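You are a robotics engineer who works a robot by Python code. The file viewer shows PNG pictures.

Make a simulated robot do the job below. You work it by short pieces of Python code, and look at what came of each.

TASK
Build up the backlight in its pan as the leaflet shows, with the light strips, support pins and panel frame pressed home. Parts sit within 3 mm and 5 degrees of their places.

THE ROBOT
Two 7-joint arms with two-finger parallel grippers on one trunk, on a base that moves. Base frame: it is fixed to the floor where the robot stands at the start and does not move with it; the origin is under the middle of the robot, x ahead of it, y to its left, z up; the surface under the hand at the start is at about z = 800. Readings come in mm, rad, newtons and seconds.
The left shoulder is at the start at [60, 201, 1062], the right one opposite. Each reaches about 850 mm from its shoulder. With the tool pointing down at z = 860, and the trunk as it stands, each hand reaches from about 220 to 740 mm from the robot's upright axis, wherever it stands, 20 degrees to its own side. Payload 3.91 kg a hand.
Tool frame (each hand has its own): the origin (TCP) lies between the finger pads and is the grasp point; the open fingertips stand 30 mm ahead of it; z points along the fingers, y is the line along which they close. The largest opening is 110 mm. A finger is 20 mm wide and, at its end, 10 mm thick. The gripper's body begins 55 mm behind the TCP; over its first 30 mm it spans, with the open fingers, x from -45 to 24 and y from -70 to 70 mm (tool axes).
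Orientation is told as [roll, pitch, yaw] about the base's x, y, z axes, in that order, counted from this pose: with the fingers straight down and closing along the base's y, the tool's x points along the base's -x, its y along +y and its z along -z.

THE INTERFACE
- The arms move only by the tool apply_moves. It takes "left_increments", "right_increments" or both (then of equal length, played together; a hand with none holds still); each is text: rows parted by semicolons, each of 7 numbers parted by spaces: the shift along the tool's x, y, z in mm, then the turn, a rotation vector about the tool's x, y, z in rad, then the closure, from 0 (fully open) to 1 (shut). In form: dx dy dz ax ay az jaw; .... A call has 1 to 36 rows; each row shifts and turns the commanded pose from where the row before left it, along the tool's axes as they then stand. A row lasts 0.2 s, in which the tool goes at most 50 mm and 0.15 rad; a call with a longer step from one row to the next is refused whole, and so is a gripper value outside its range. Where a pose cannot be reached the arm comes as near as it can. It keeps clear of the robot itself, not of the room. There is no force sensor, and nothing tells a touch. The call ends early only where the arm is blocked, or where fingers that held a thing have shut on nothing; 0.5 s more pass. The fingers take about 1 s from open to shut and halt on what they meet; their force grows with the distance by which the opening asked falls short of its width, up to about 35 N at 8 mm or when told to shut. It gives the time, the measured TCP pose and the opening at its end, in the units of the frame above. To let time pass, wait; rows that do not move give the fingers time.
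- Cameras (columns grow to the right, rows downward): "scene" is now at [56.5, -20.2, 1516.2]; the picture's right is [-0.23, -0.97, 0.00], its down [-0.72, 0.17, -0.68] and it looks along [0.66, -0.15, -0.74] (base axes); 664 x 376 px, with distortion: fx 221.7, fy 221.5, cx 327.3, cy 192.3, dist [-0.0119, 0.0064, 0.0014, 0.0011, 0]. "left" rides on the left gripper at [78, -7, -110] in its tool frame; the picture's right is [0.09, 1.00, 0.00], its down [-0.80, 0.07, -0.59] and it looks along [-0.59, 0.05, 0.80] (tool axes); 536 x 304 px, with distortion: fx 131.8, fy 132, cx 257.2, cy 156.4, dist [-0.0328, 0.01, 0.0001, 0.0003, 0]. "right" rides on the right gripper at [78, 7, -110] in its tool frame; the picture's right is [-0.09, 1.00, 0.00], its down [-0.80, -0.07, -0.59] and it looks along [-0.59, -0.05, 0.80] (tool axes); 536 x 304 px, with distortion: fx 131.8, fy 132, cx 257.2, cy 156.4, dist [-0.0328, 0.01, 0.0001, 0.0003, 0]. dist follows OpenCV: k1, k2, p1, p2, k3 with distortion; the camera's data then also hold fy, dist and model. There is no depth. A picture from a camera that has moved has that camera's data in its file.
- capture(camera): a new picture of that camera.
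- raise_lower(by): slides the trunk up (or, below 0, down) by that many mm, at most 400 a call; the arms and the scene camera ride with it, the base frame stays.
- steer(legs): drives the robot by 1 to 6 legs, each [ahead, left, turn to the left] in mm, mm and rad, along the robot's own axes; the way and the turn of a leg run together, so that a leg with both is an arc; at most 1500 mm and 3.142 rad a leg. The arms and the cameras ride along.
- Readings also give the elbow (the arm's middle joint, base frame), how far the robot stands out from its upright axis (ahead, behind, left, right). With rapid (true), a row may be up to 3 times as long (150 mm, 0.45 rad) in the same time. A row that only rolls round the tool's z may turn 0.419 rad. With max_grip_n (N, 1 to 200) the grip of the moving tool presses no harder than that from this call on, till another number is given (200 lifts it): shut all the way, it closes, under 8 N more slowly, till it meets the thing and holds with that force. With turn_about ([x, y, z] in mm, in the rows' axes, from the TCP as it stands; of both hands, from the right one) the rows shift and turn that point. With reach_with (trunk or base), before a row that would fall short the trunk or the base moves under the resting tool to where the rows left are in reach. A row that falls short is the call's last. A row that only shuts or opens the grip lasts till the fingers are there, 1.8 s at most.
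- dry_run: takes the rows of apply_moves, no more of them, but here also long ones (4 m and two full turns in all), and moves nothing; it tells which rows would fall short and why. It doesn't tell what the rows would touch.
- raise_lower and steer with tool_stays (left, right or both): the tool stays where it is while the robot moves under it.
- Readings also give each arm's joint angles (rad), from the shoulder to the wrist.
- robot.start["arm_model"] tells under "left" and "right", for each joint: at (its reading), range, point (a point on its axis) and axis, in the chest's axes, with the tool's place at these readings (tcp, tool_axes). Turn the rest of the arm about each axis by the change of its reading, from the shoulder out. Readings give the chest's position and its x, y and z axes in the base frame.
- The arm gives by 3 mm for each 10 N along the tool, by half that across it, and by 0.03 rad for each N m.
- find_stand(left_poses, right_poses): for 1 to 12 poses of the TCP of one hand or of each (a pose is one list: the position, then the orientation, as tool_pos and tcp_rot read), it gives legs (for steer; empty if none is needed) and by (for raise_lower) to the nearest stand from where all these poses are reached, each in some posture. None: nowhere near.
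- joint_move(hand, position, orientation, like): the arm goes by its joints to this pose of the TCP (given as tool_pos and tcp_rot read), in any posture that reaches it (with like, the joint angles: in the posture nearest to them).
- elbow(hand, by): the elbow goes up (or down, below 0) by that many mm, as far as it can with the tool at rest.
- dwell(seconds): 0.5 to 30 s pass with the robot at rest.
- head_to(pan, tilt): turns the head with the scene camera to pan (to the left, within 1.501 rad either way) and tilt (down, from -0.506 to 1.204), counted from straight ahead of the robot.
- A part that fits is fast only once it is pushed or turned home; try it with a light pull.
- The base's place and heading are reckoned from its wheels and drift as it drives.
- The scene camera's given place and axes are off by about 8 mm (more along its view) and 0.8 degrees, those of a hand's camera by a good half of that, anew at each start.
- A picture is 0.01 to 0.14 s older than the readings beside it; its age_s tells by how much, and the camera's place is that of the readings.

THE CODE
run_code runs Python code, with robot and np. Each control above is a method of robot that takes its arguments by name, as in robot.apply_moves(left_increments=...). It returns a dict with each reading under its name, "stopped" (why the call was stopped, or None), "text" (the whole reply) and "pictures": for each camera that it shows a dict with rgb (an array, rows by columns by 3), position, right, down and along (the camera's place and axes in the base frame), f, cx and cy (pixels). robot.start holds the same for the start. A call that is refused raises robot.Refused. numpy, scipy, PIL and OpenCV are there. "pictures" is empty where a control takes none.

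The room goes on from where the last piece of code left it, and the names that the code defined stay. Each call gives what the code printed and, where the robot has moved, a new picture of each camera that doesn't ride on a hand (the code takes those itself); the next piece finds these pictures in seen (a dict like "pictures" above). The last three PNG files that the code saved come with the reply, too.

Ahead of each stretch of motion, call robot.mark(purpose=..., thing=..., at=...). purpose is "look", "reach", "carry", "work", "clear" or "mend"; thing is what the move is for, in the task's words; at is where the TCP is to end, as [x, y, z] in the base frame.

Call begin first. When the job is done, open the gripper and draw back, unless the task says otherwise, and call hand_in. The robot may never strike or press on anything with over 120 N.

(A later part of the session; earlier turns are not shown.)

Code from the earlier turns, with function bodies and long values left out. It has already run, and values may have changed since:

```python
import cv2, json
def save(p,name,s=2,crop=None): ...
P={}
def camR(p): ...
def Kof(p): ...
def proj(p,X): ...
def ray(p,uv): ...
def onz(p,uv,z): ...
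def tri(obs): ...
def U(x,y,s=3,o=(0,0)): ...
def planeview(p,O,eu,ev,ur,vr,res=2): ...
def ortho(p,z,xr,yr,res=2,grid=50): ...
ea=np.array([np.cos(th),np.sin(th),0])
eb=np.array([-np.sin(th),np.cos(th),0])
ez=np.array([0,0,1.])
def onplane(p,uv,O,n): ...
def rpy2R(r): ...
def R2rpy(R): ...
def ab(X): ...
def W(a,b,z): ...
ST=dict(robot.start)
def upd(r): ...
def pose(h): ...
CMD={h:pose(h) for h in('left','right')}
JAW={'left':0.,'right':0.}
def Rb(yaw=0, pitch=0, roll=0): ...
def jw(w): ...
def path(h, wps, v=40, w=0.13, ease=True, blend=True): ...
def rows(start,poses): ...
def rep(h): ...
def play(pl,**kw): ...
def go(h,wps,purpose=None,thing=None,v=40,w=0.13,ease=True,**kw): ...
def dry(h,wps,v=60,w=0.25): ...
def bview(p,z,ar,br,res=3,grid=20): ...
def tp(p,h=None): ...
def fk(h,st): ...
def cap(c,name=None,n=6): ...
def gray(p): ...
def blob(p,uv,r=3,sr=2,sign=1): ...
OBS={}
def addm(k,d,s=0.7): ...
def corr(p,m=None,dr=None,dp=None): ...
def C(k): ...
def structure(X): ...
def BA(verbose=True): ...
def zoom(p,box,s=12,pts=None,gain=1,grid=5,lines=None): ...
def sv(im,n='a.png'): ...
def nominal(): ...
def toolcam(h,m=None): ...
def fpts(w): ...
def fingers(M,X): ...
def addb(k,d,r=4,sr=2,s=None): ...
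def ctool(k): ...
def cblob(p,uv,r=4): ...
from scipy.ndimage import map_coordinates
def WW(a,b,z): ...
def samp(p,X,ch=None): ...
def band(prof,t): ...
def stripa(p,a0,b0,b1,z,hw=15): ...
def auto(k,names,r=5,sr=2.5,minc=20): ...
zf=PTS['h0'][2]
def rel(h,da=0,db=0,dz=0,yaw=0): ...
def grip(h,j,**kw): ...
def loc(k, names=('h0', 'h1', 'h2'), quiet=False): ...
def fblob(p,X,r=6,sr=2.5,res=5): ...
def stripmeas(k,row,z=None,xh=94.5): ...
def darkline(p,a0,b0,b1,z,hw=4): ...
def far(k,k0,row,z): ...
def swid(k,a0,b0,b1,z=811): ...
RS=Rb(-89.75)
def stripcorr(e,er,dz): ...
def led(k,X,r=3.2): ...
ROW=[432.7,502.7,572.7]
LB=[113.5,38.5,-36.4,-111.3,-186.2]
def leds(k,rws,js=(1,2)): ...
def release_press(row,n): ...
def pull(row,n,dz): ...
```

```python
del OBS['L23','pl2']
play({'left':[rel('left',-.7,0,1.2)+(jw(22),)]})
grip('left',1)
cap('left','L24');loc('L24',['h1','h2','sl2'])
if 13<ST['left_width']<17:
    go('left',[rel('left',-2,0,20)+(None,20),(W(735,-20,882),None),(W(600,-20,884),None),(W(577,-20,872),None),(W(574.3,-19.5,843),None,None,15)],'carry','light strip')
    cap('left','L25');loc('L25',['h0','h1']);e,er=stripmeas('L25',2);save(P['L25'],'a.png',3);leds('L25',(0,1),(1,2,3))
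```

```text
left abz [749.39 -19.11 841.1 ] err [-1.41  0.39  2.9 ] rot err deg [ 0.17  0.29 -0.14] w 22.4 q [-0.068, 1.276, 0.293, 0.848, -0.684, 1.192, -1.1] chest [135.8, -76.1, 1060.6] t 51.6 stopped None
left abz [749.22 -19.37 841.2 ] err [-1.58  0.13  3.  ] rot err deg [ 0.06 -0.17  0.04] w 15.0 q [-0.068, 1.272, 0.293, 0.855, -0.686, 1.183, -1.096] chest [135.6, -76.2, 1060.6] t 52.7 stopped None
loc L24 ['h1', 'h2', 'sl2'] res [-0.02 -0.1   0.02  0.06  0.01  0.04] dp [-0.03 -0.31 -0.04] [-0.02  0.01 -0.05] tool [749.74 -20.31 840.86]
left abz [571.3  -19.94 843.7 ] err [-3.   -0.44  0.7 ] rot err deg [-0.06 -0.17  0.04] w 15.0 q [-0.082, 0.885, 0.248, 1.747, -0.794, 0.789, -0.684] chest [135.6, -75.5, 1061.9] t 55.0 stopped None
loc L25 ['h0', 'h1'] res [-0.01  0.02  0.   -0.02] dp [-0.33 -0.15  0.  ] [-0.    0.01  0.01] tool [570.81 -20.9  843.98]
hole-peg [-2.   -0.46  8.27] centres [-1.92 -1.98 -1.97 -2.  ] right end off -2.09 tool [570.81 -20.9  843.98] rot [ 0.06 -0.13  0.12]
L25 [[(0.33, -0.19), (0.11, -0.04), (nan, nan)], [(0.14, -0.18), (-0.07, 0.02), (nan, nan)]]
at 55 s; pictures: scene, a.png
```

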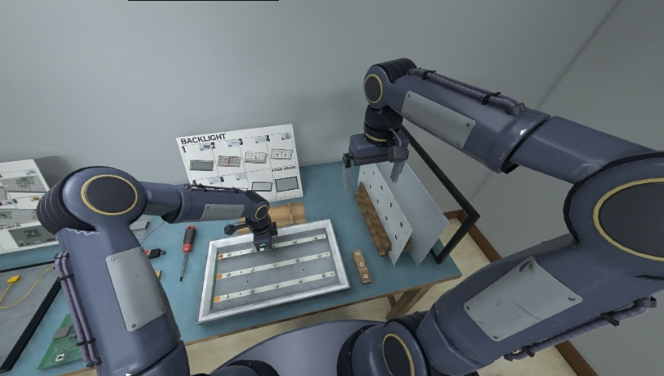

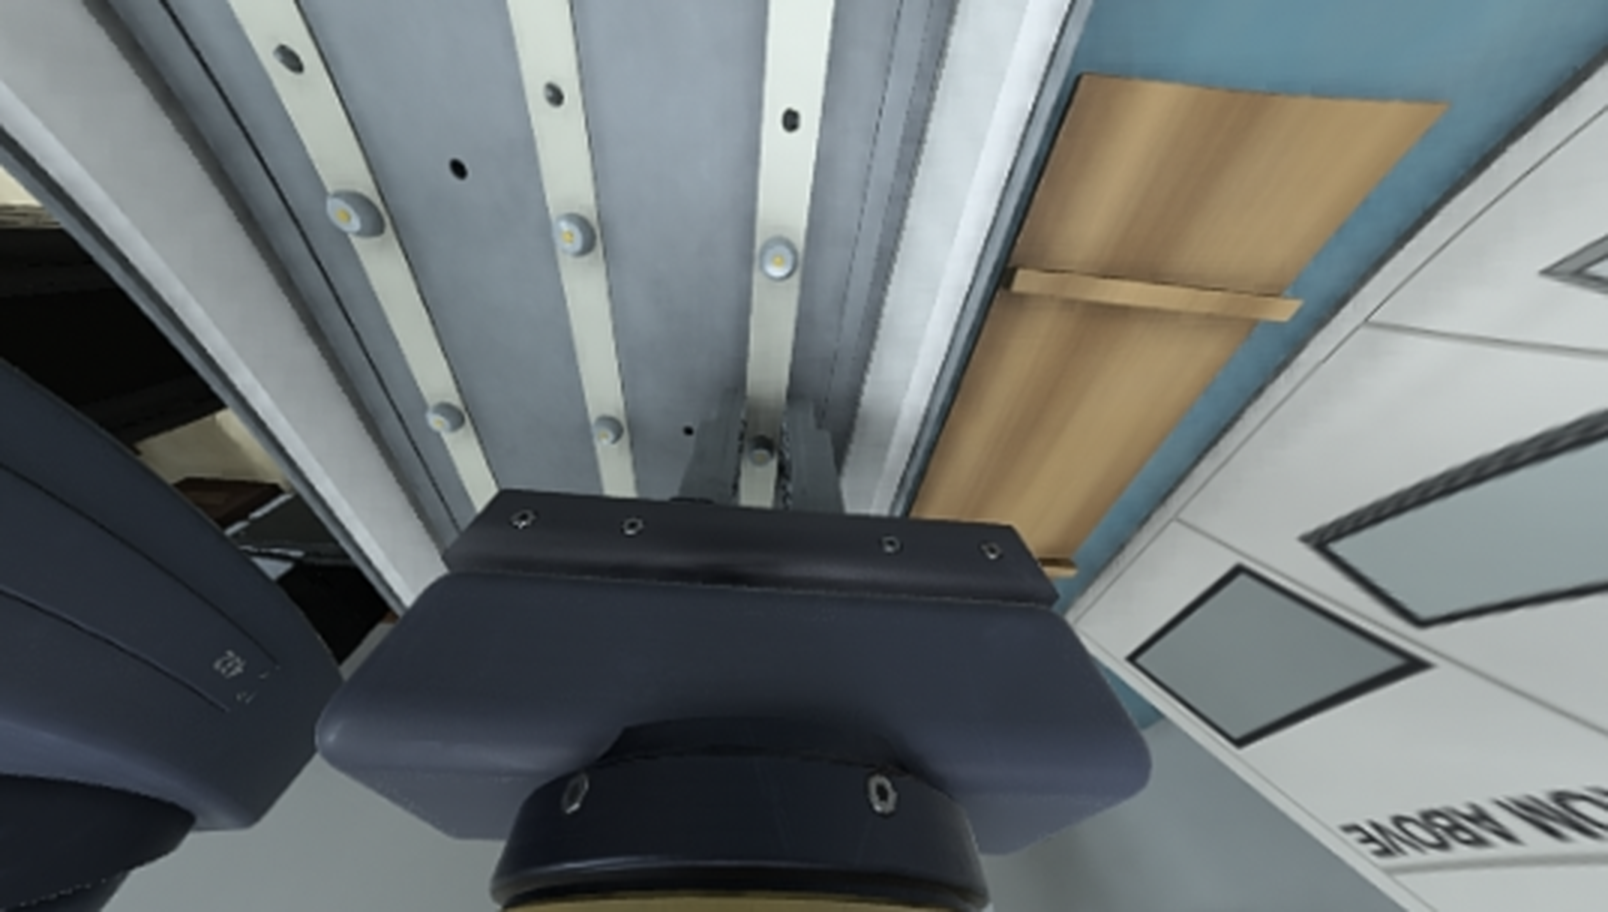

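```python
go('left',[rel('left',1.3,.3,0)],'carry','light strip')
cap('left','L26');loc('L26',['h0','h1']);e,er=stripmeas('L26',2,ctool('L26')[0][2]-28.2)
if abs(er)<.9 and np.abs(e[:2]).max()<.9:
    go('left',[rel('left',0,0,839.6-ctool('L26')[0][2])],'carry','light strip',v=2.5,ease=False)
    cap('left','L27');loc('L27',['h0','h1']);e,er=stripmeas('L27',2,ctool('L27')[0][2]-28.2);leds('L27',(0,1,2))
    sv(bview(C('L27'),zf+4,(490,610),(-70,100),8,10),'b.png')
```

```text
left abz [572.43 -19.62 844.1 ] err [-3.17 -0.42  1.1 ] rot err deg [-0.06 -0.17  0.04] w 15.0 q [-0.08, 0.885, 0.248, 1.744, -0.794, 0.791, -0.688] chest [135.6, -75.5, 1061.9] t 55.4 stopped None
loc L26 ['h0', 'h1'] res [ 0.03 -0.02  0.    0.03] dp [ 1.35 -0.33 -0.27] [-0.01 -0.04  0.  ] tool [572.08 -19.94 844.51]
hole-peg [-0.78  0.78  6.6 ] centres [-0.72 -0.74 -0.68 -0.67] right end off -0.43 tool [572.08 -19.94 844.51] rot [ 0.06 -0.22  0.21]
left abz [572.34 -20.33 840.1 ] err [-3.26 -1.13  2.01] rot err deg [-0.06 -0.17  0.04] w 15.0 q [-0.08, 0.894, 0.243, 1.742, -0.799, 0.782, -0.684] chest [135.6, -75.5, 1061.9] t 56.1 stopped None
loc L27 ['h0', 'h1'] res [-0.07  0.05  0.09 -0.04] dp [-0.1  -0.28  0.55] [0.01 0.02 0.05] tool [572.51 -20.22 840.62]
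hole-peg [-0.34  0.5   2.71] centres [-0.23 -0.25 -0.2  -0.2 ] right end off -0.00 tool [572.51 -20.22 840.62] rot [ 0.01 -0.33  0.21]
L27 [[(0.66, -0.19), (0.38, 0.05)], [(0.12, -0.17), (0.08, 0.14)], [(-0.2, -0.4), (-0.18, -2.39)]]
at 56 s; pictures: scene, b.png
```

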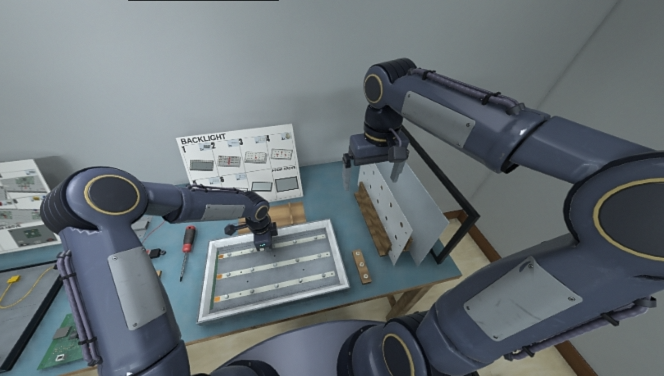

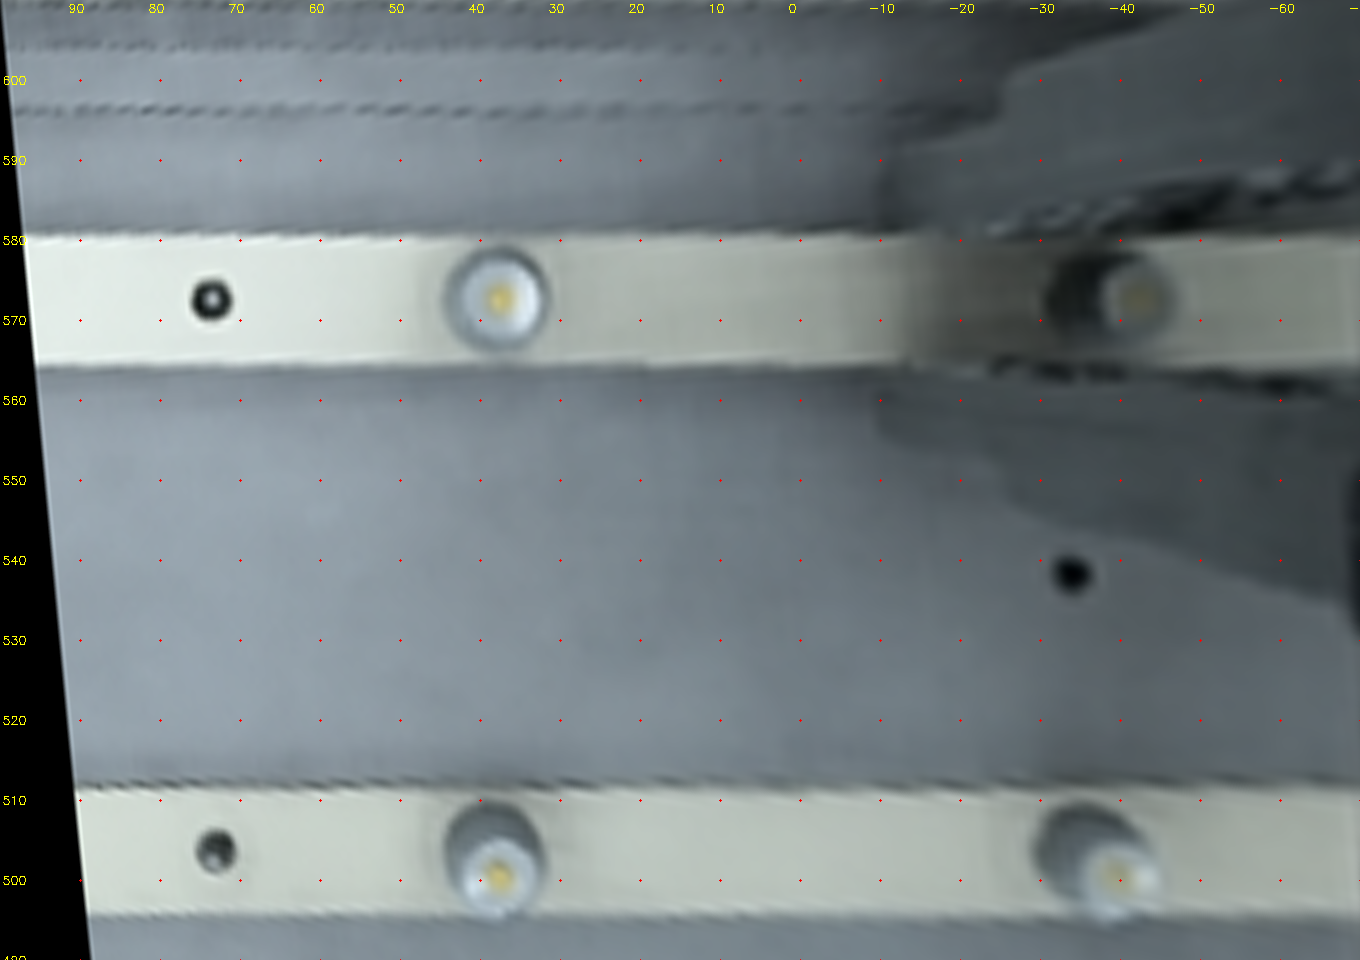

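```python
if release_press(2,28):
    pull(2,28,838.4-ctool('L28d')[0][2])
    save(P['L28f'],'a.png',3)
```

```text
left abz [571.88 -20.1  840.4 ] err [-3.72 -0.9   2.31] rot err deg [ 0.06 -0.17  0.04] w 24.0 q [-0.08, 0.895, 0.243, 1.742, -0.799, 0.782, -0.684] chest [135.6, -75.5, 1061.9] t 56.9 stopped None
loc L28a ['h0', 'h1'] res [ 0.02  0.03 -0.   -0.05] dp [ 0.53 -0.61 -1.02] [-0.01 -0.03  0.02] tool [572.3  -20.32 839.87]
hole-peg [-0.52  0.38  1.29] centres [-0.43 -0.43 -0.34 -0.39] right end off -0.09 tool [572.3  -20.32 839.87] rot [ 0.06 -0.19  0.2 ]
L28a [[(0.48, -0.2), (0.39, 0.03)], [(0.12, -0.18), (0.1, 0.24)], [(-0.4, -0.13), (-0.49, -0.86)]]
left abz [572.96 -71.32 847.1 ] err [-2.64 -0.45  2.01] rot err deg [-0.12  0.34 -0.08] w 0.0 q [-0.183, 0.955, 0.264, 1.665, -0.764, 0.834, -0.616] chest [135.6, -75.6, 1061.9] t 58.4 stopped None
loc L28b ['h1'] res [-0.04  0.01] dp [-1.07 -0.27  0.27] [-0.01  0.03 -0.01] tool [572.52 -72.1  846.75]
L28b [[(nan, nan), (-0.03, -0.17)], [(nan, nan), (-0.2, -0.13)], [(-0.4, 0.65), (-0.36, -0.33)]]
left abz [573.2  -73.15 840.6 ] err [-2.4  -2.27 12.51] rot err deg [-0.06 -0.   -0.08] w 0.0 q [-0.185, 0.972, 0.255, 1.658, -0.773, 0.822, -0.613] chest [132.6, -77.5, 1061.0] t 59.3 stopped None
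loc L28c ['h1'] res [-0.04  0.02] dp [-1.25 -0.54  0.37] [-0.02  0.03 -0.01] tool [572.48 -72.83 840.95]
L28c [[(nan, nan), (0.16, -0.04)], [(nan, nan), (0.1, -0.13)], [(0.12, 0.04), (-0.08, -0.11)]]
left abz [572.51 -72.24 843.9 ] err [-3.09 -1.36  0.81] rot err deg [ 0.06  0.06 -0.08] w 20.9 q [-0.187, 0.956, 0.257, 1.667, -0.768, 0.829, -0.614] chest [136.4, -75.9, 1060.1] t 60.1 stopped None
loc L28d ['h1'] res [-0. -0.] dp [-0.1   0.05  0.01] [ 0.  0. -0.] tool [572.62 -72.07 844.37]
L28d [[(nan, nan), (0.45, -0.14)], [(nan, nan), (0.08, -0.15)], [(-0.1, 0.06), (-0.13, -0.09)]]
left abz [572.01 -72.93 838.4 ] err [-3.59 -2.06  1.28] rot err deg [ 0.11 -0.06 -0.08] w 21.0 q [-0.19, 0.969, 0.25, 1.669, -0.775, 0.813, -0.606] chest [136.4, -75.8, 1060.4] t 60.7 stopped None
left abz [573.07 -72.08 839.1 ] err [-2.53 -1.2   1.98] rot err deg [ 0.12 -0.17 -0.08] w 15.5 q [-0.19, 0.969, 0.25, 1.669, -0.777, 0.813, -0.606] chest [136.5, -75.8, 1060.4] t 61.6 stopped None
loc L28e ['h1'] res [-0.01 -0.01] dp [-0.22  0.23 -0.02] [ 0.01  0.01 -0.  ] tool [572.31 -73.41 838.1 ]
L28e [[(nan, nan), (1.2, -0.16)], [(nan, nan), (0.43, -0.02)], [(-0.43, -0.67), (-0.5, 0.02)]]
left abz [572.96 -72.88 841.4 ] err [-2.64 -2.    0.78] rot err deg [ 0.11 -0.06 -0.08] w 13.6 q [-0.188, 0.963, 0.253, 1.667, -0.771, 0.82, -0.611] chest [136.4, -75.9, 1060.4] t 62.7 stopped stopped in row 2 (left hand): the held thing left the tool; the commanded pose is now the measured one
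time: 62.7
left_tool_pos: [572.3, 77.9, 841.4]
left_tcp_rot: [0.001, 0.002, -1.306]
left_width: 13.6
left_joint angles: [-0.188, 0.963, 0.253, 1.667, -0.771, 0.82, -0.611]
left_elbow: [393.4, 227.3, 1258.0]
right_tool_pos: [566.1, -180.7, 1165.6]
right_tcp_rot: [-0.001, 0.002, 0.271]
right_width: 109.8
right_joint angles: [-0.021, 0.094, 0.279, 1.604, -0.361, 1.557, 0.325]
right_elbow: [305.9, -354.4, 1379.4]
left joints allow a turn about the tool's z of: [2.618, -4.887]
trunk travel left (down, up): [-505.0, 85.0]
robot x, y, heading: [132.8, -77.9, 0.266]
stands out: [520.0, 287.0, 287.0, 389.0]
chest position: [136.4, -75.9, 1060.4]
chest axes: [[0.9631, 0.2691, -0.0019], [-0.2691, 0.9631, 0.0005], [0.002, 0.0, 1.0]]
head pan, tilt: [-0.23, 0.824]
stopped in row 2 (left hand): the held thing left the tool; the commanded pose is now the measured one
loc L28f ['h1'] res [0.02 0.01] dp [ 0.48 -0.18 -0.05] [-0.   -0.01  0.01] tool [572.42 -72.68 840.9 ]
L28f [[(nan, nan), (0.43, 0.09)], [(nan, nan), (0.16, 0.09)], [(-0.11, -0.21), (-0.19, -0.04)]]
at 63 s; pictures: scene, a.png
```

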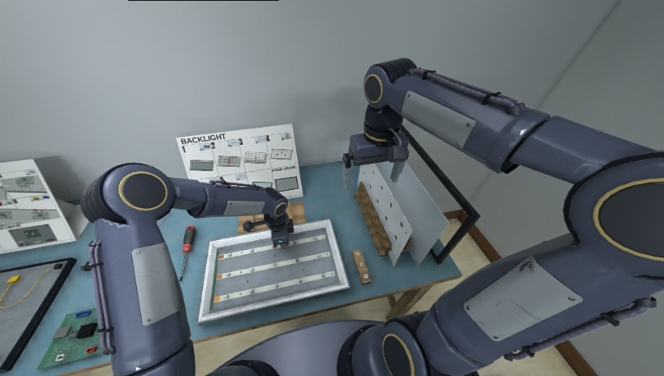

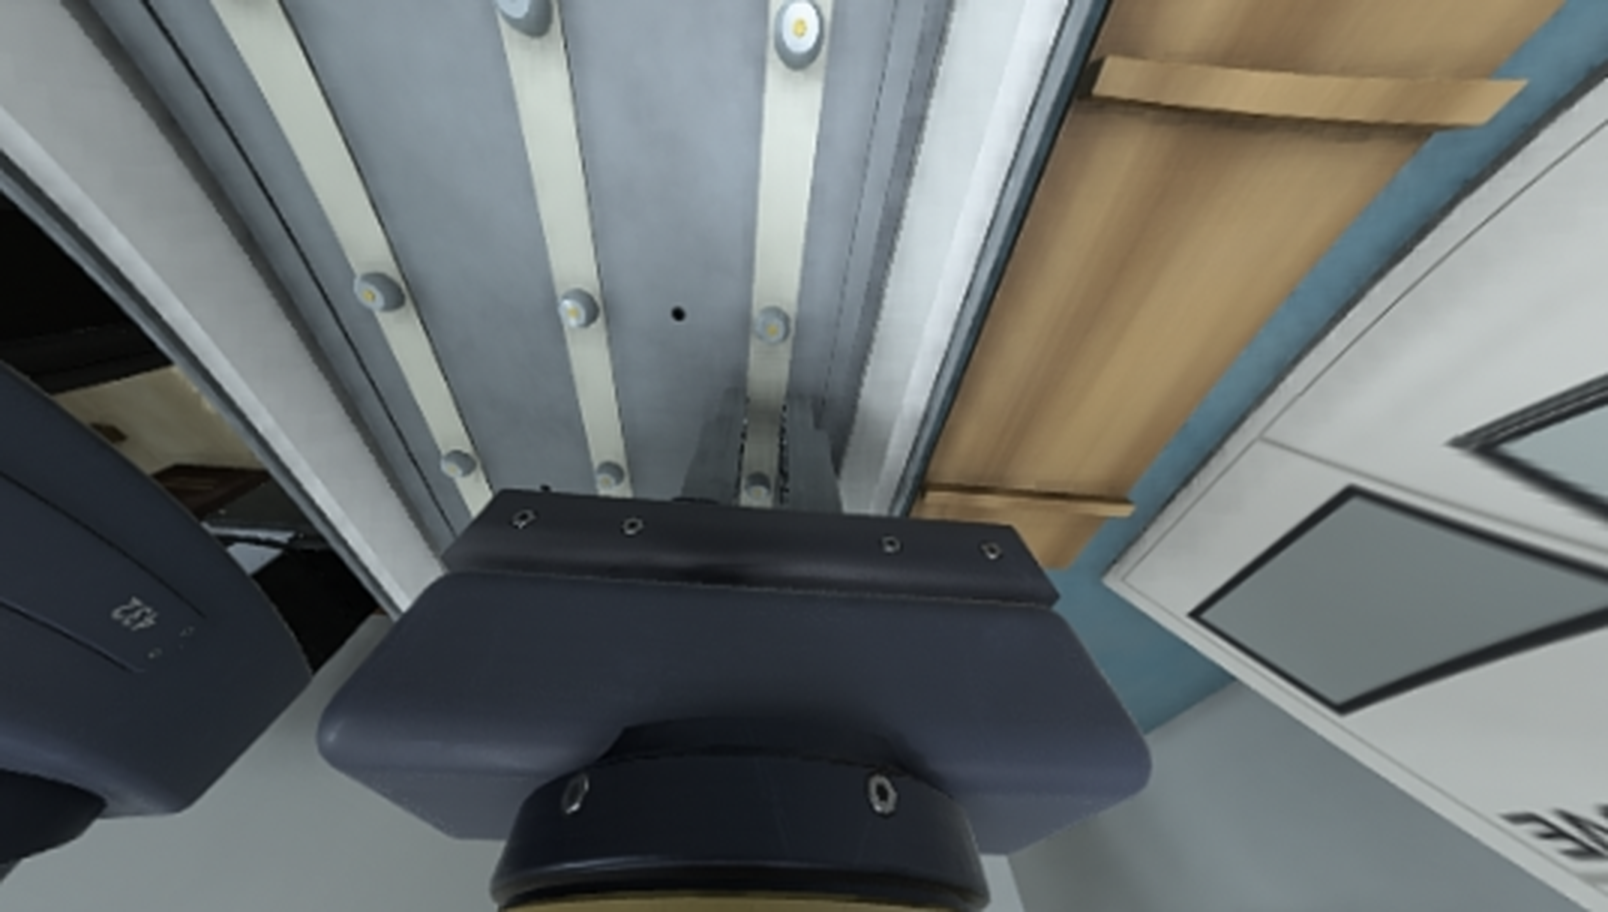

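```python
def xsec(keys,ar,zr,b0,b1,res=12):
    A=np.arange(ar[0],ar[1],1/res);Z=np.arange(zr[1],zr[0],-1/res);out=[]
    for k in keys:
        p=C(k) if isinstance(k,str) else k;g=np.mean([samp(p,WW(A[None,:],b,Z[:,None])) for b in np.linspace(b0,b1,12)],0);out.append(g)
    return out
def xshow(keys,ar,zr,b0,b1,res=14):
    o=xsec(keys,ar,zr,b0,b1,res);cols=np.array([[1,0,0],[0,1,0],[0,.3,1],[1,1,0],[1,0,1],[0,1,1],[1,1,1]]);im=0
    for g,c in zip(o,cols):
        g=cv2.GaussianBlur(g.astype(np.float32),(0,0),2);gy,gx=np.gradient(g);m=np.hypot(gx,gy);
        yy,xx=np.mgrid[:m.shape[0],:m.shape[1]];ux,uy=gx/(m+1e-6),gy/(m+1e-6)
        nm=(m>=map_coordinates(m,[yy+uy*2,xx+ux*2],order=1))&(m>=map_coordinates(m,[yy-uy*2,xx-ux*2],order=1))
        im=im+(np.clip(m*res/12,0,1)*nm*(m*res>3))[...,None]*c
    im=np.clip(im*255,0,255).astype(np.uint8)
    for a in range(ar[0],ar[1],5):
        cv2.putText(im,str(a),(int((a-ar[0])*res)-10,12),0,.4,(255,255,255),1)
        for z in range(zr[0],zr[1],5): cv2.circle(im,(int((a-ar[0])*res),int((zr[1]-z)*res)),1,(255,255,255),-1)
    for z in range(zr[0],zr[1],5): cv2.putText(im,str(z),(0,int((zr[1]-z)*res)+4),0,.4,(255,255,255),1)
    return im
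ks=['L8','L19','L25','L5','L17','L23']
sv(np.hstack([xshow(ks,(360,420),(790,850),-10,20),xshow(ks,(585,645),(790,850),-10,20)]),'a.png')
def sideview(p,b,ar,zr,res=3,grid=20):
    im=planeview(p,b*eb,ea,-ez,ar,(-zr[1],-zr[0]),res).copy()
    for a in range(ar[0],ar[1],grid):
        cv2.putText(im,str(a),(int((a-ar[0])*res)-10,12),0,.35,(255,255,0),1)
        for z in range(zr[0],zr[1],grid): cv2.circle(im,(int((a-ar[0])*res),int((zr[1]-z)*res)),1,(255,0,0),-1)
    for z in range(zr[0],zr[1],grid): cv2.putText(im,str(z),(0,int((zr[1]-z)*res)+4),0,.35,(255,255,0),1)
    return im
sv(sideview(C('L1'),-421.5,(380,840),(780,1080),3.5),'b.png')
cap('scene','S29');cap('right','R29')
sv(sideview(C('S29'),-421.5,(380,840),(780,1080),3.5),'c.png')
```

```text
at 63 s; pictures: a.png, b.png, c.png
```

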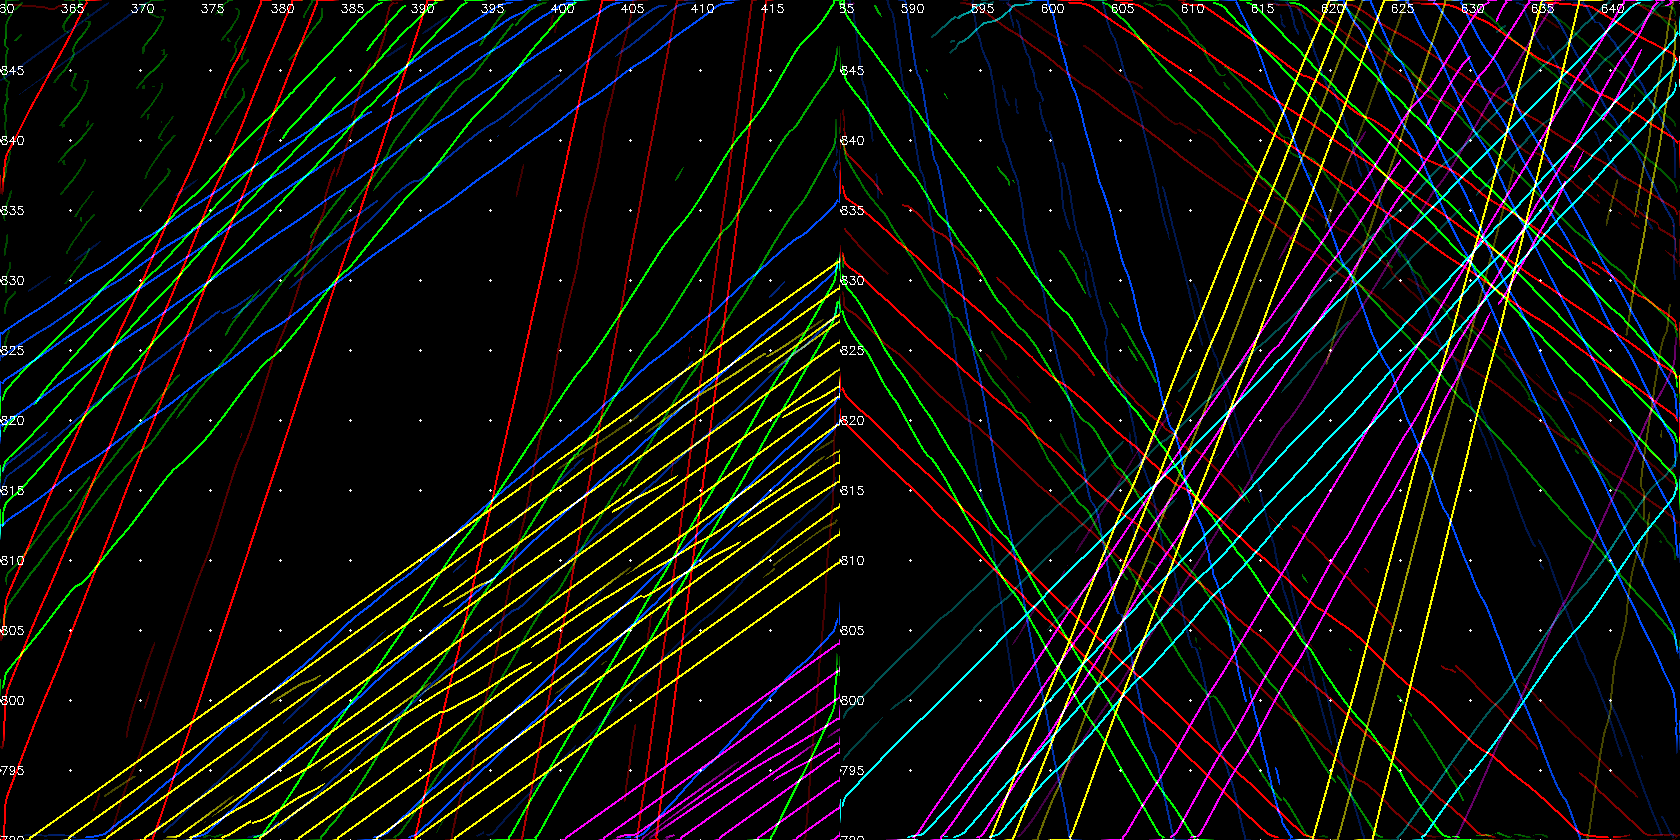

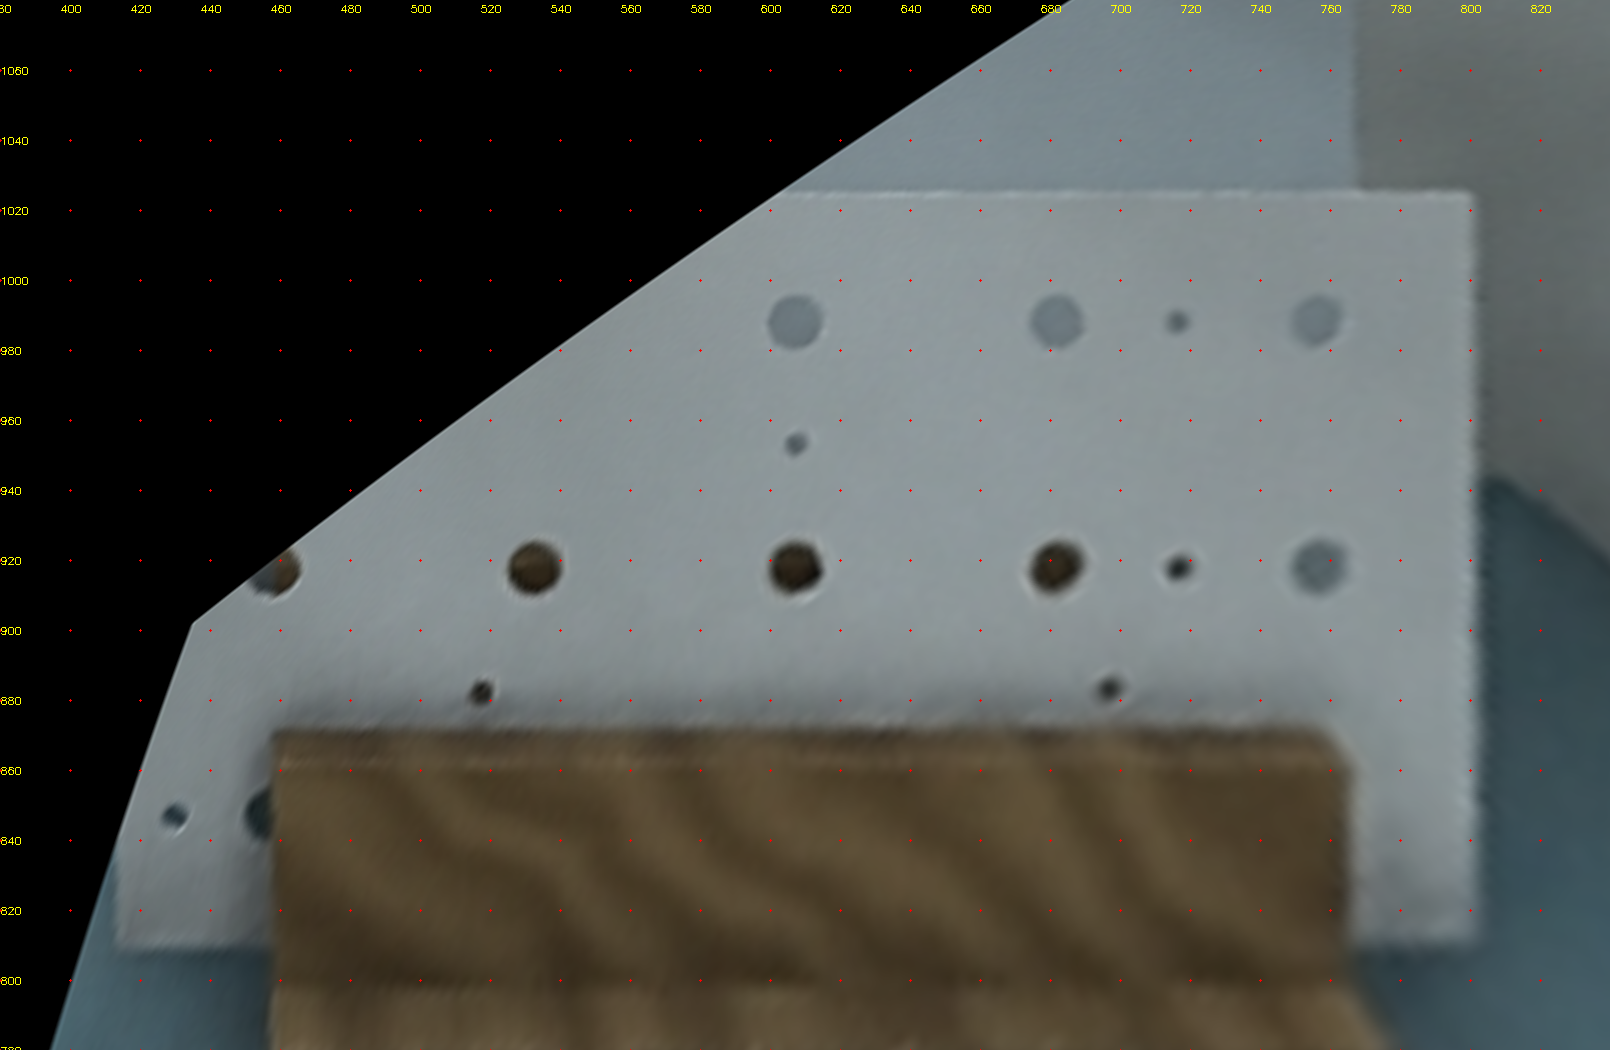

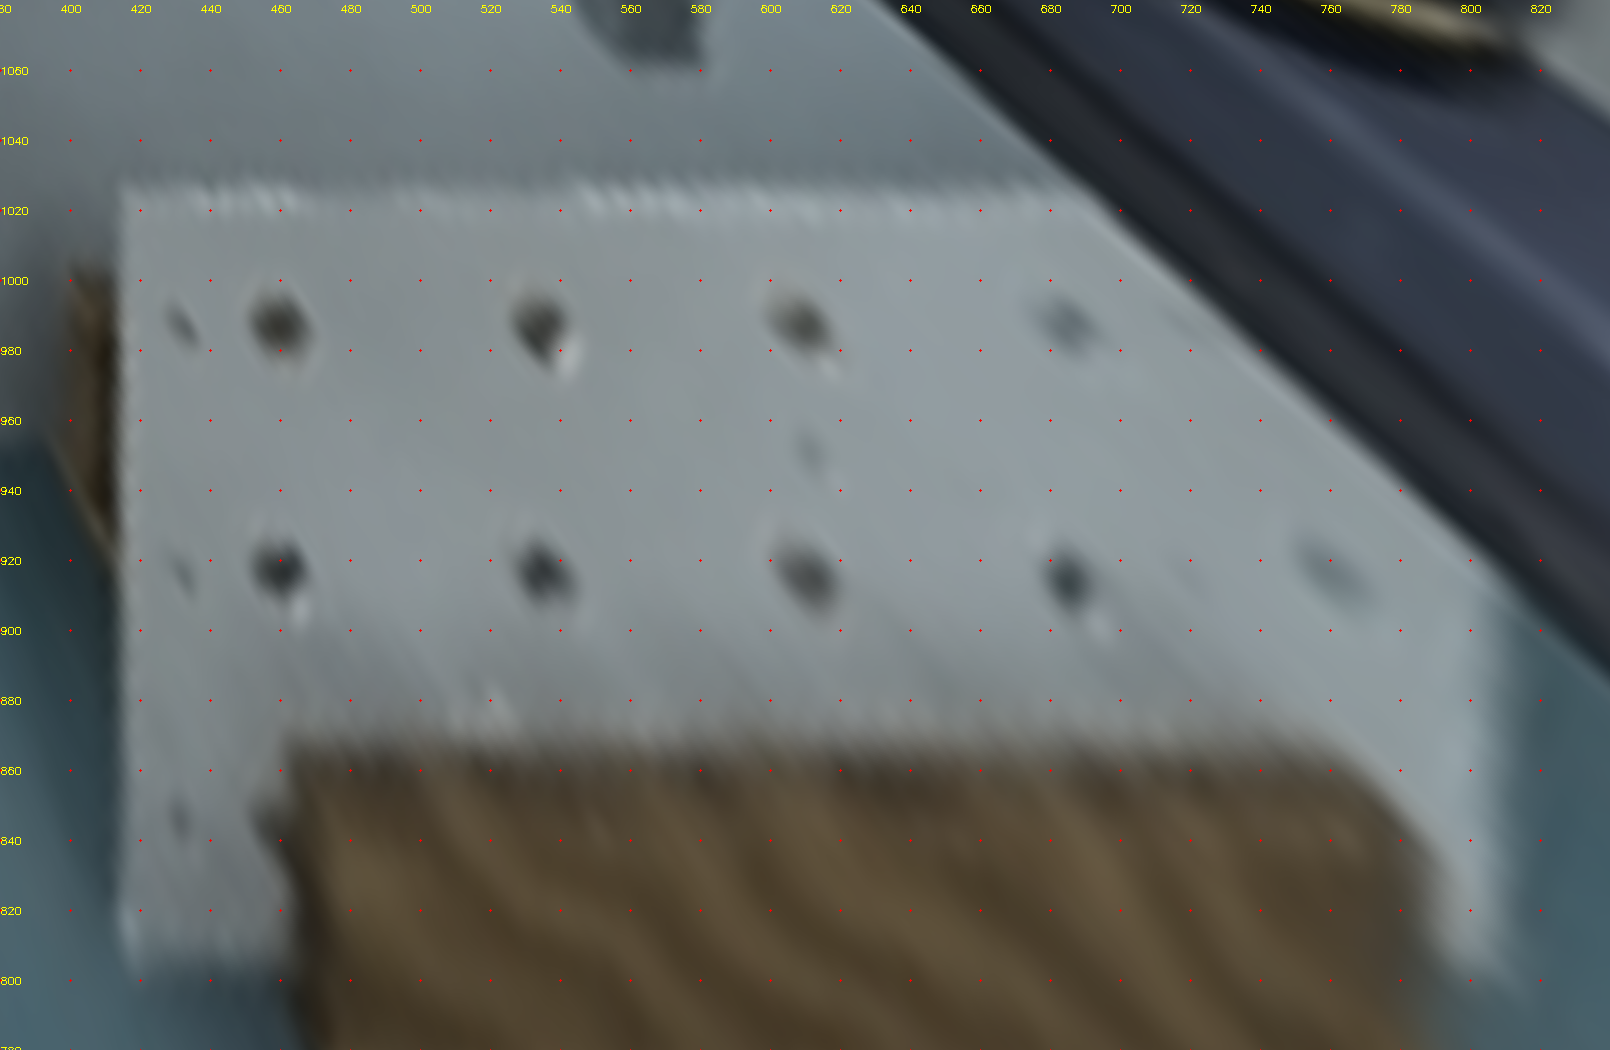

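```python
def gimg(g): return np.repeat(np.clip(g,0,255).astype(np.uint8)[...,None],3,2).copy()
def xs_img(k,ar,zr,b0,b1,res=9):
    im=gimg(xsec([k],ar,zr,b0,b1,res)[0]*1.15)
    for a in range(ar[0],ar[1],5):
        if a%10==0: cv2.putText(im,str(a),(int((a-ar[0])*res)-10,12),0,.4,(255,255,0),1)
        for z in range(zr[0],zr[1],5): cv2.circle(im,(int((a-ar[0])*res),int((zr[1]-z)*res)),1,(255,0,0),-1)
    for z in range(zr[0],zr[1],10): cv2.putText(im,str(z),(0,int((zr[1]-z)*res)+4),0,.4,(255,255,0),1)
    return im
sv(np.vstack([np.hstack([xs_img(k,(360,425),(795,845),-10,20) for k in('L8','L19','L25')]),np.hstack([xs_img(k,(580,645),(795,845),-10,20) for k in('L25','L19','L8')]),np.hstack([xs_img(k,(580,645),(795,845),0,30) for k in('L3','L5','L17')])]),'a.png')
sv(zoom(P['L17'],(40,150,150,240),12,gain=1.2,grid=0),'b.png')
sv(zoom(P['R29'],(10,25,280,200),7,gain=1.4,grid=10),'c.png')
```

```text
at 63 s; pictures: a.png, b.png, c.png
```

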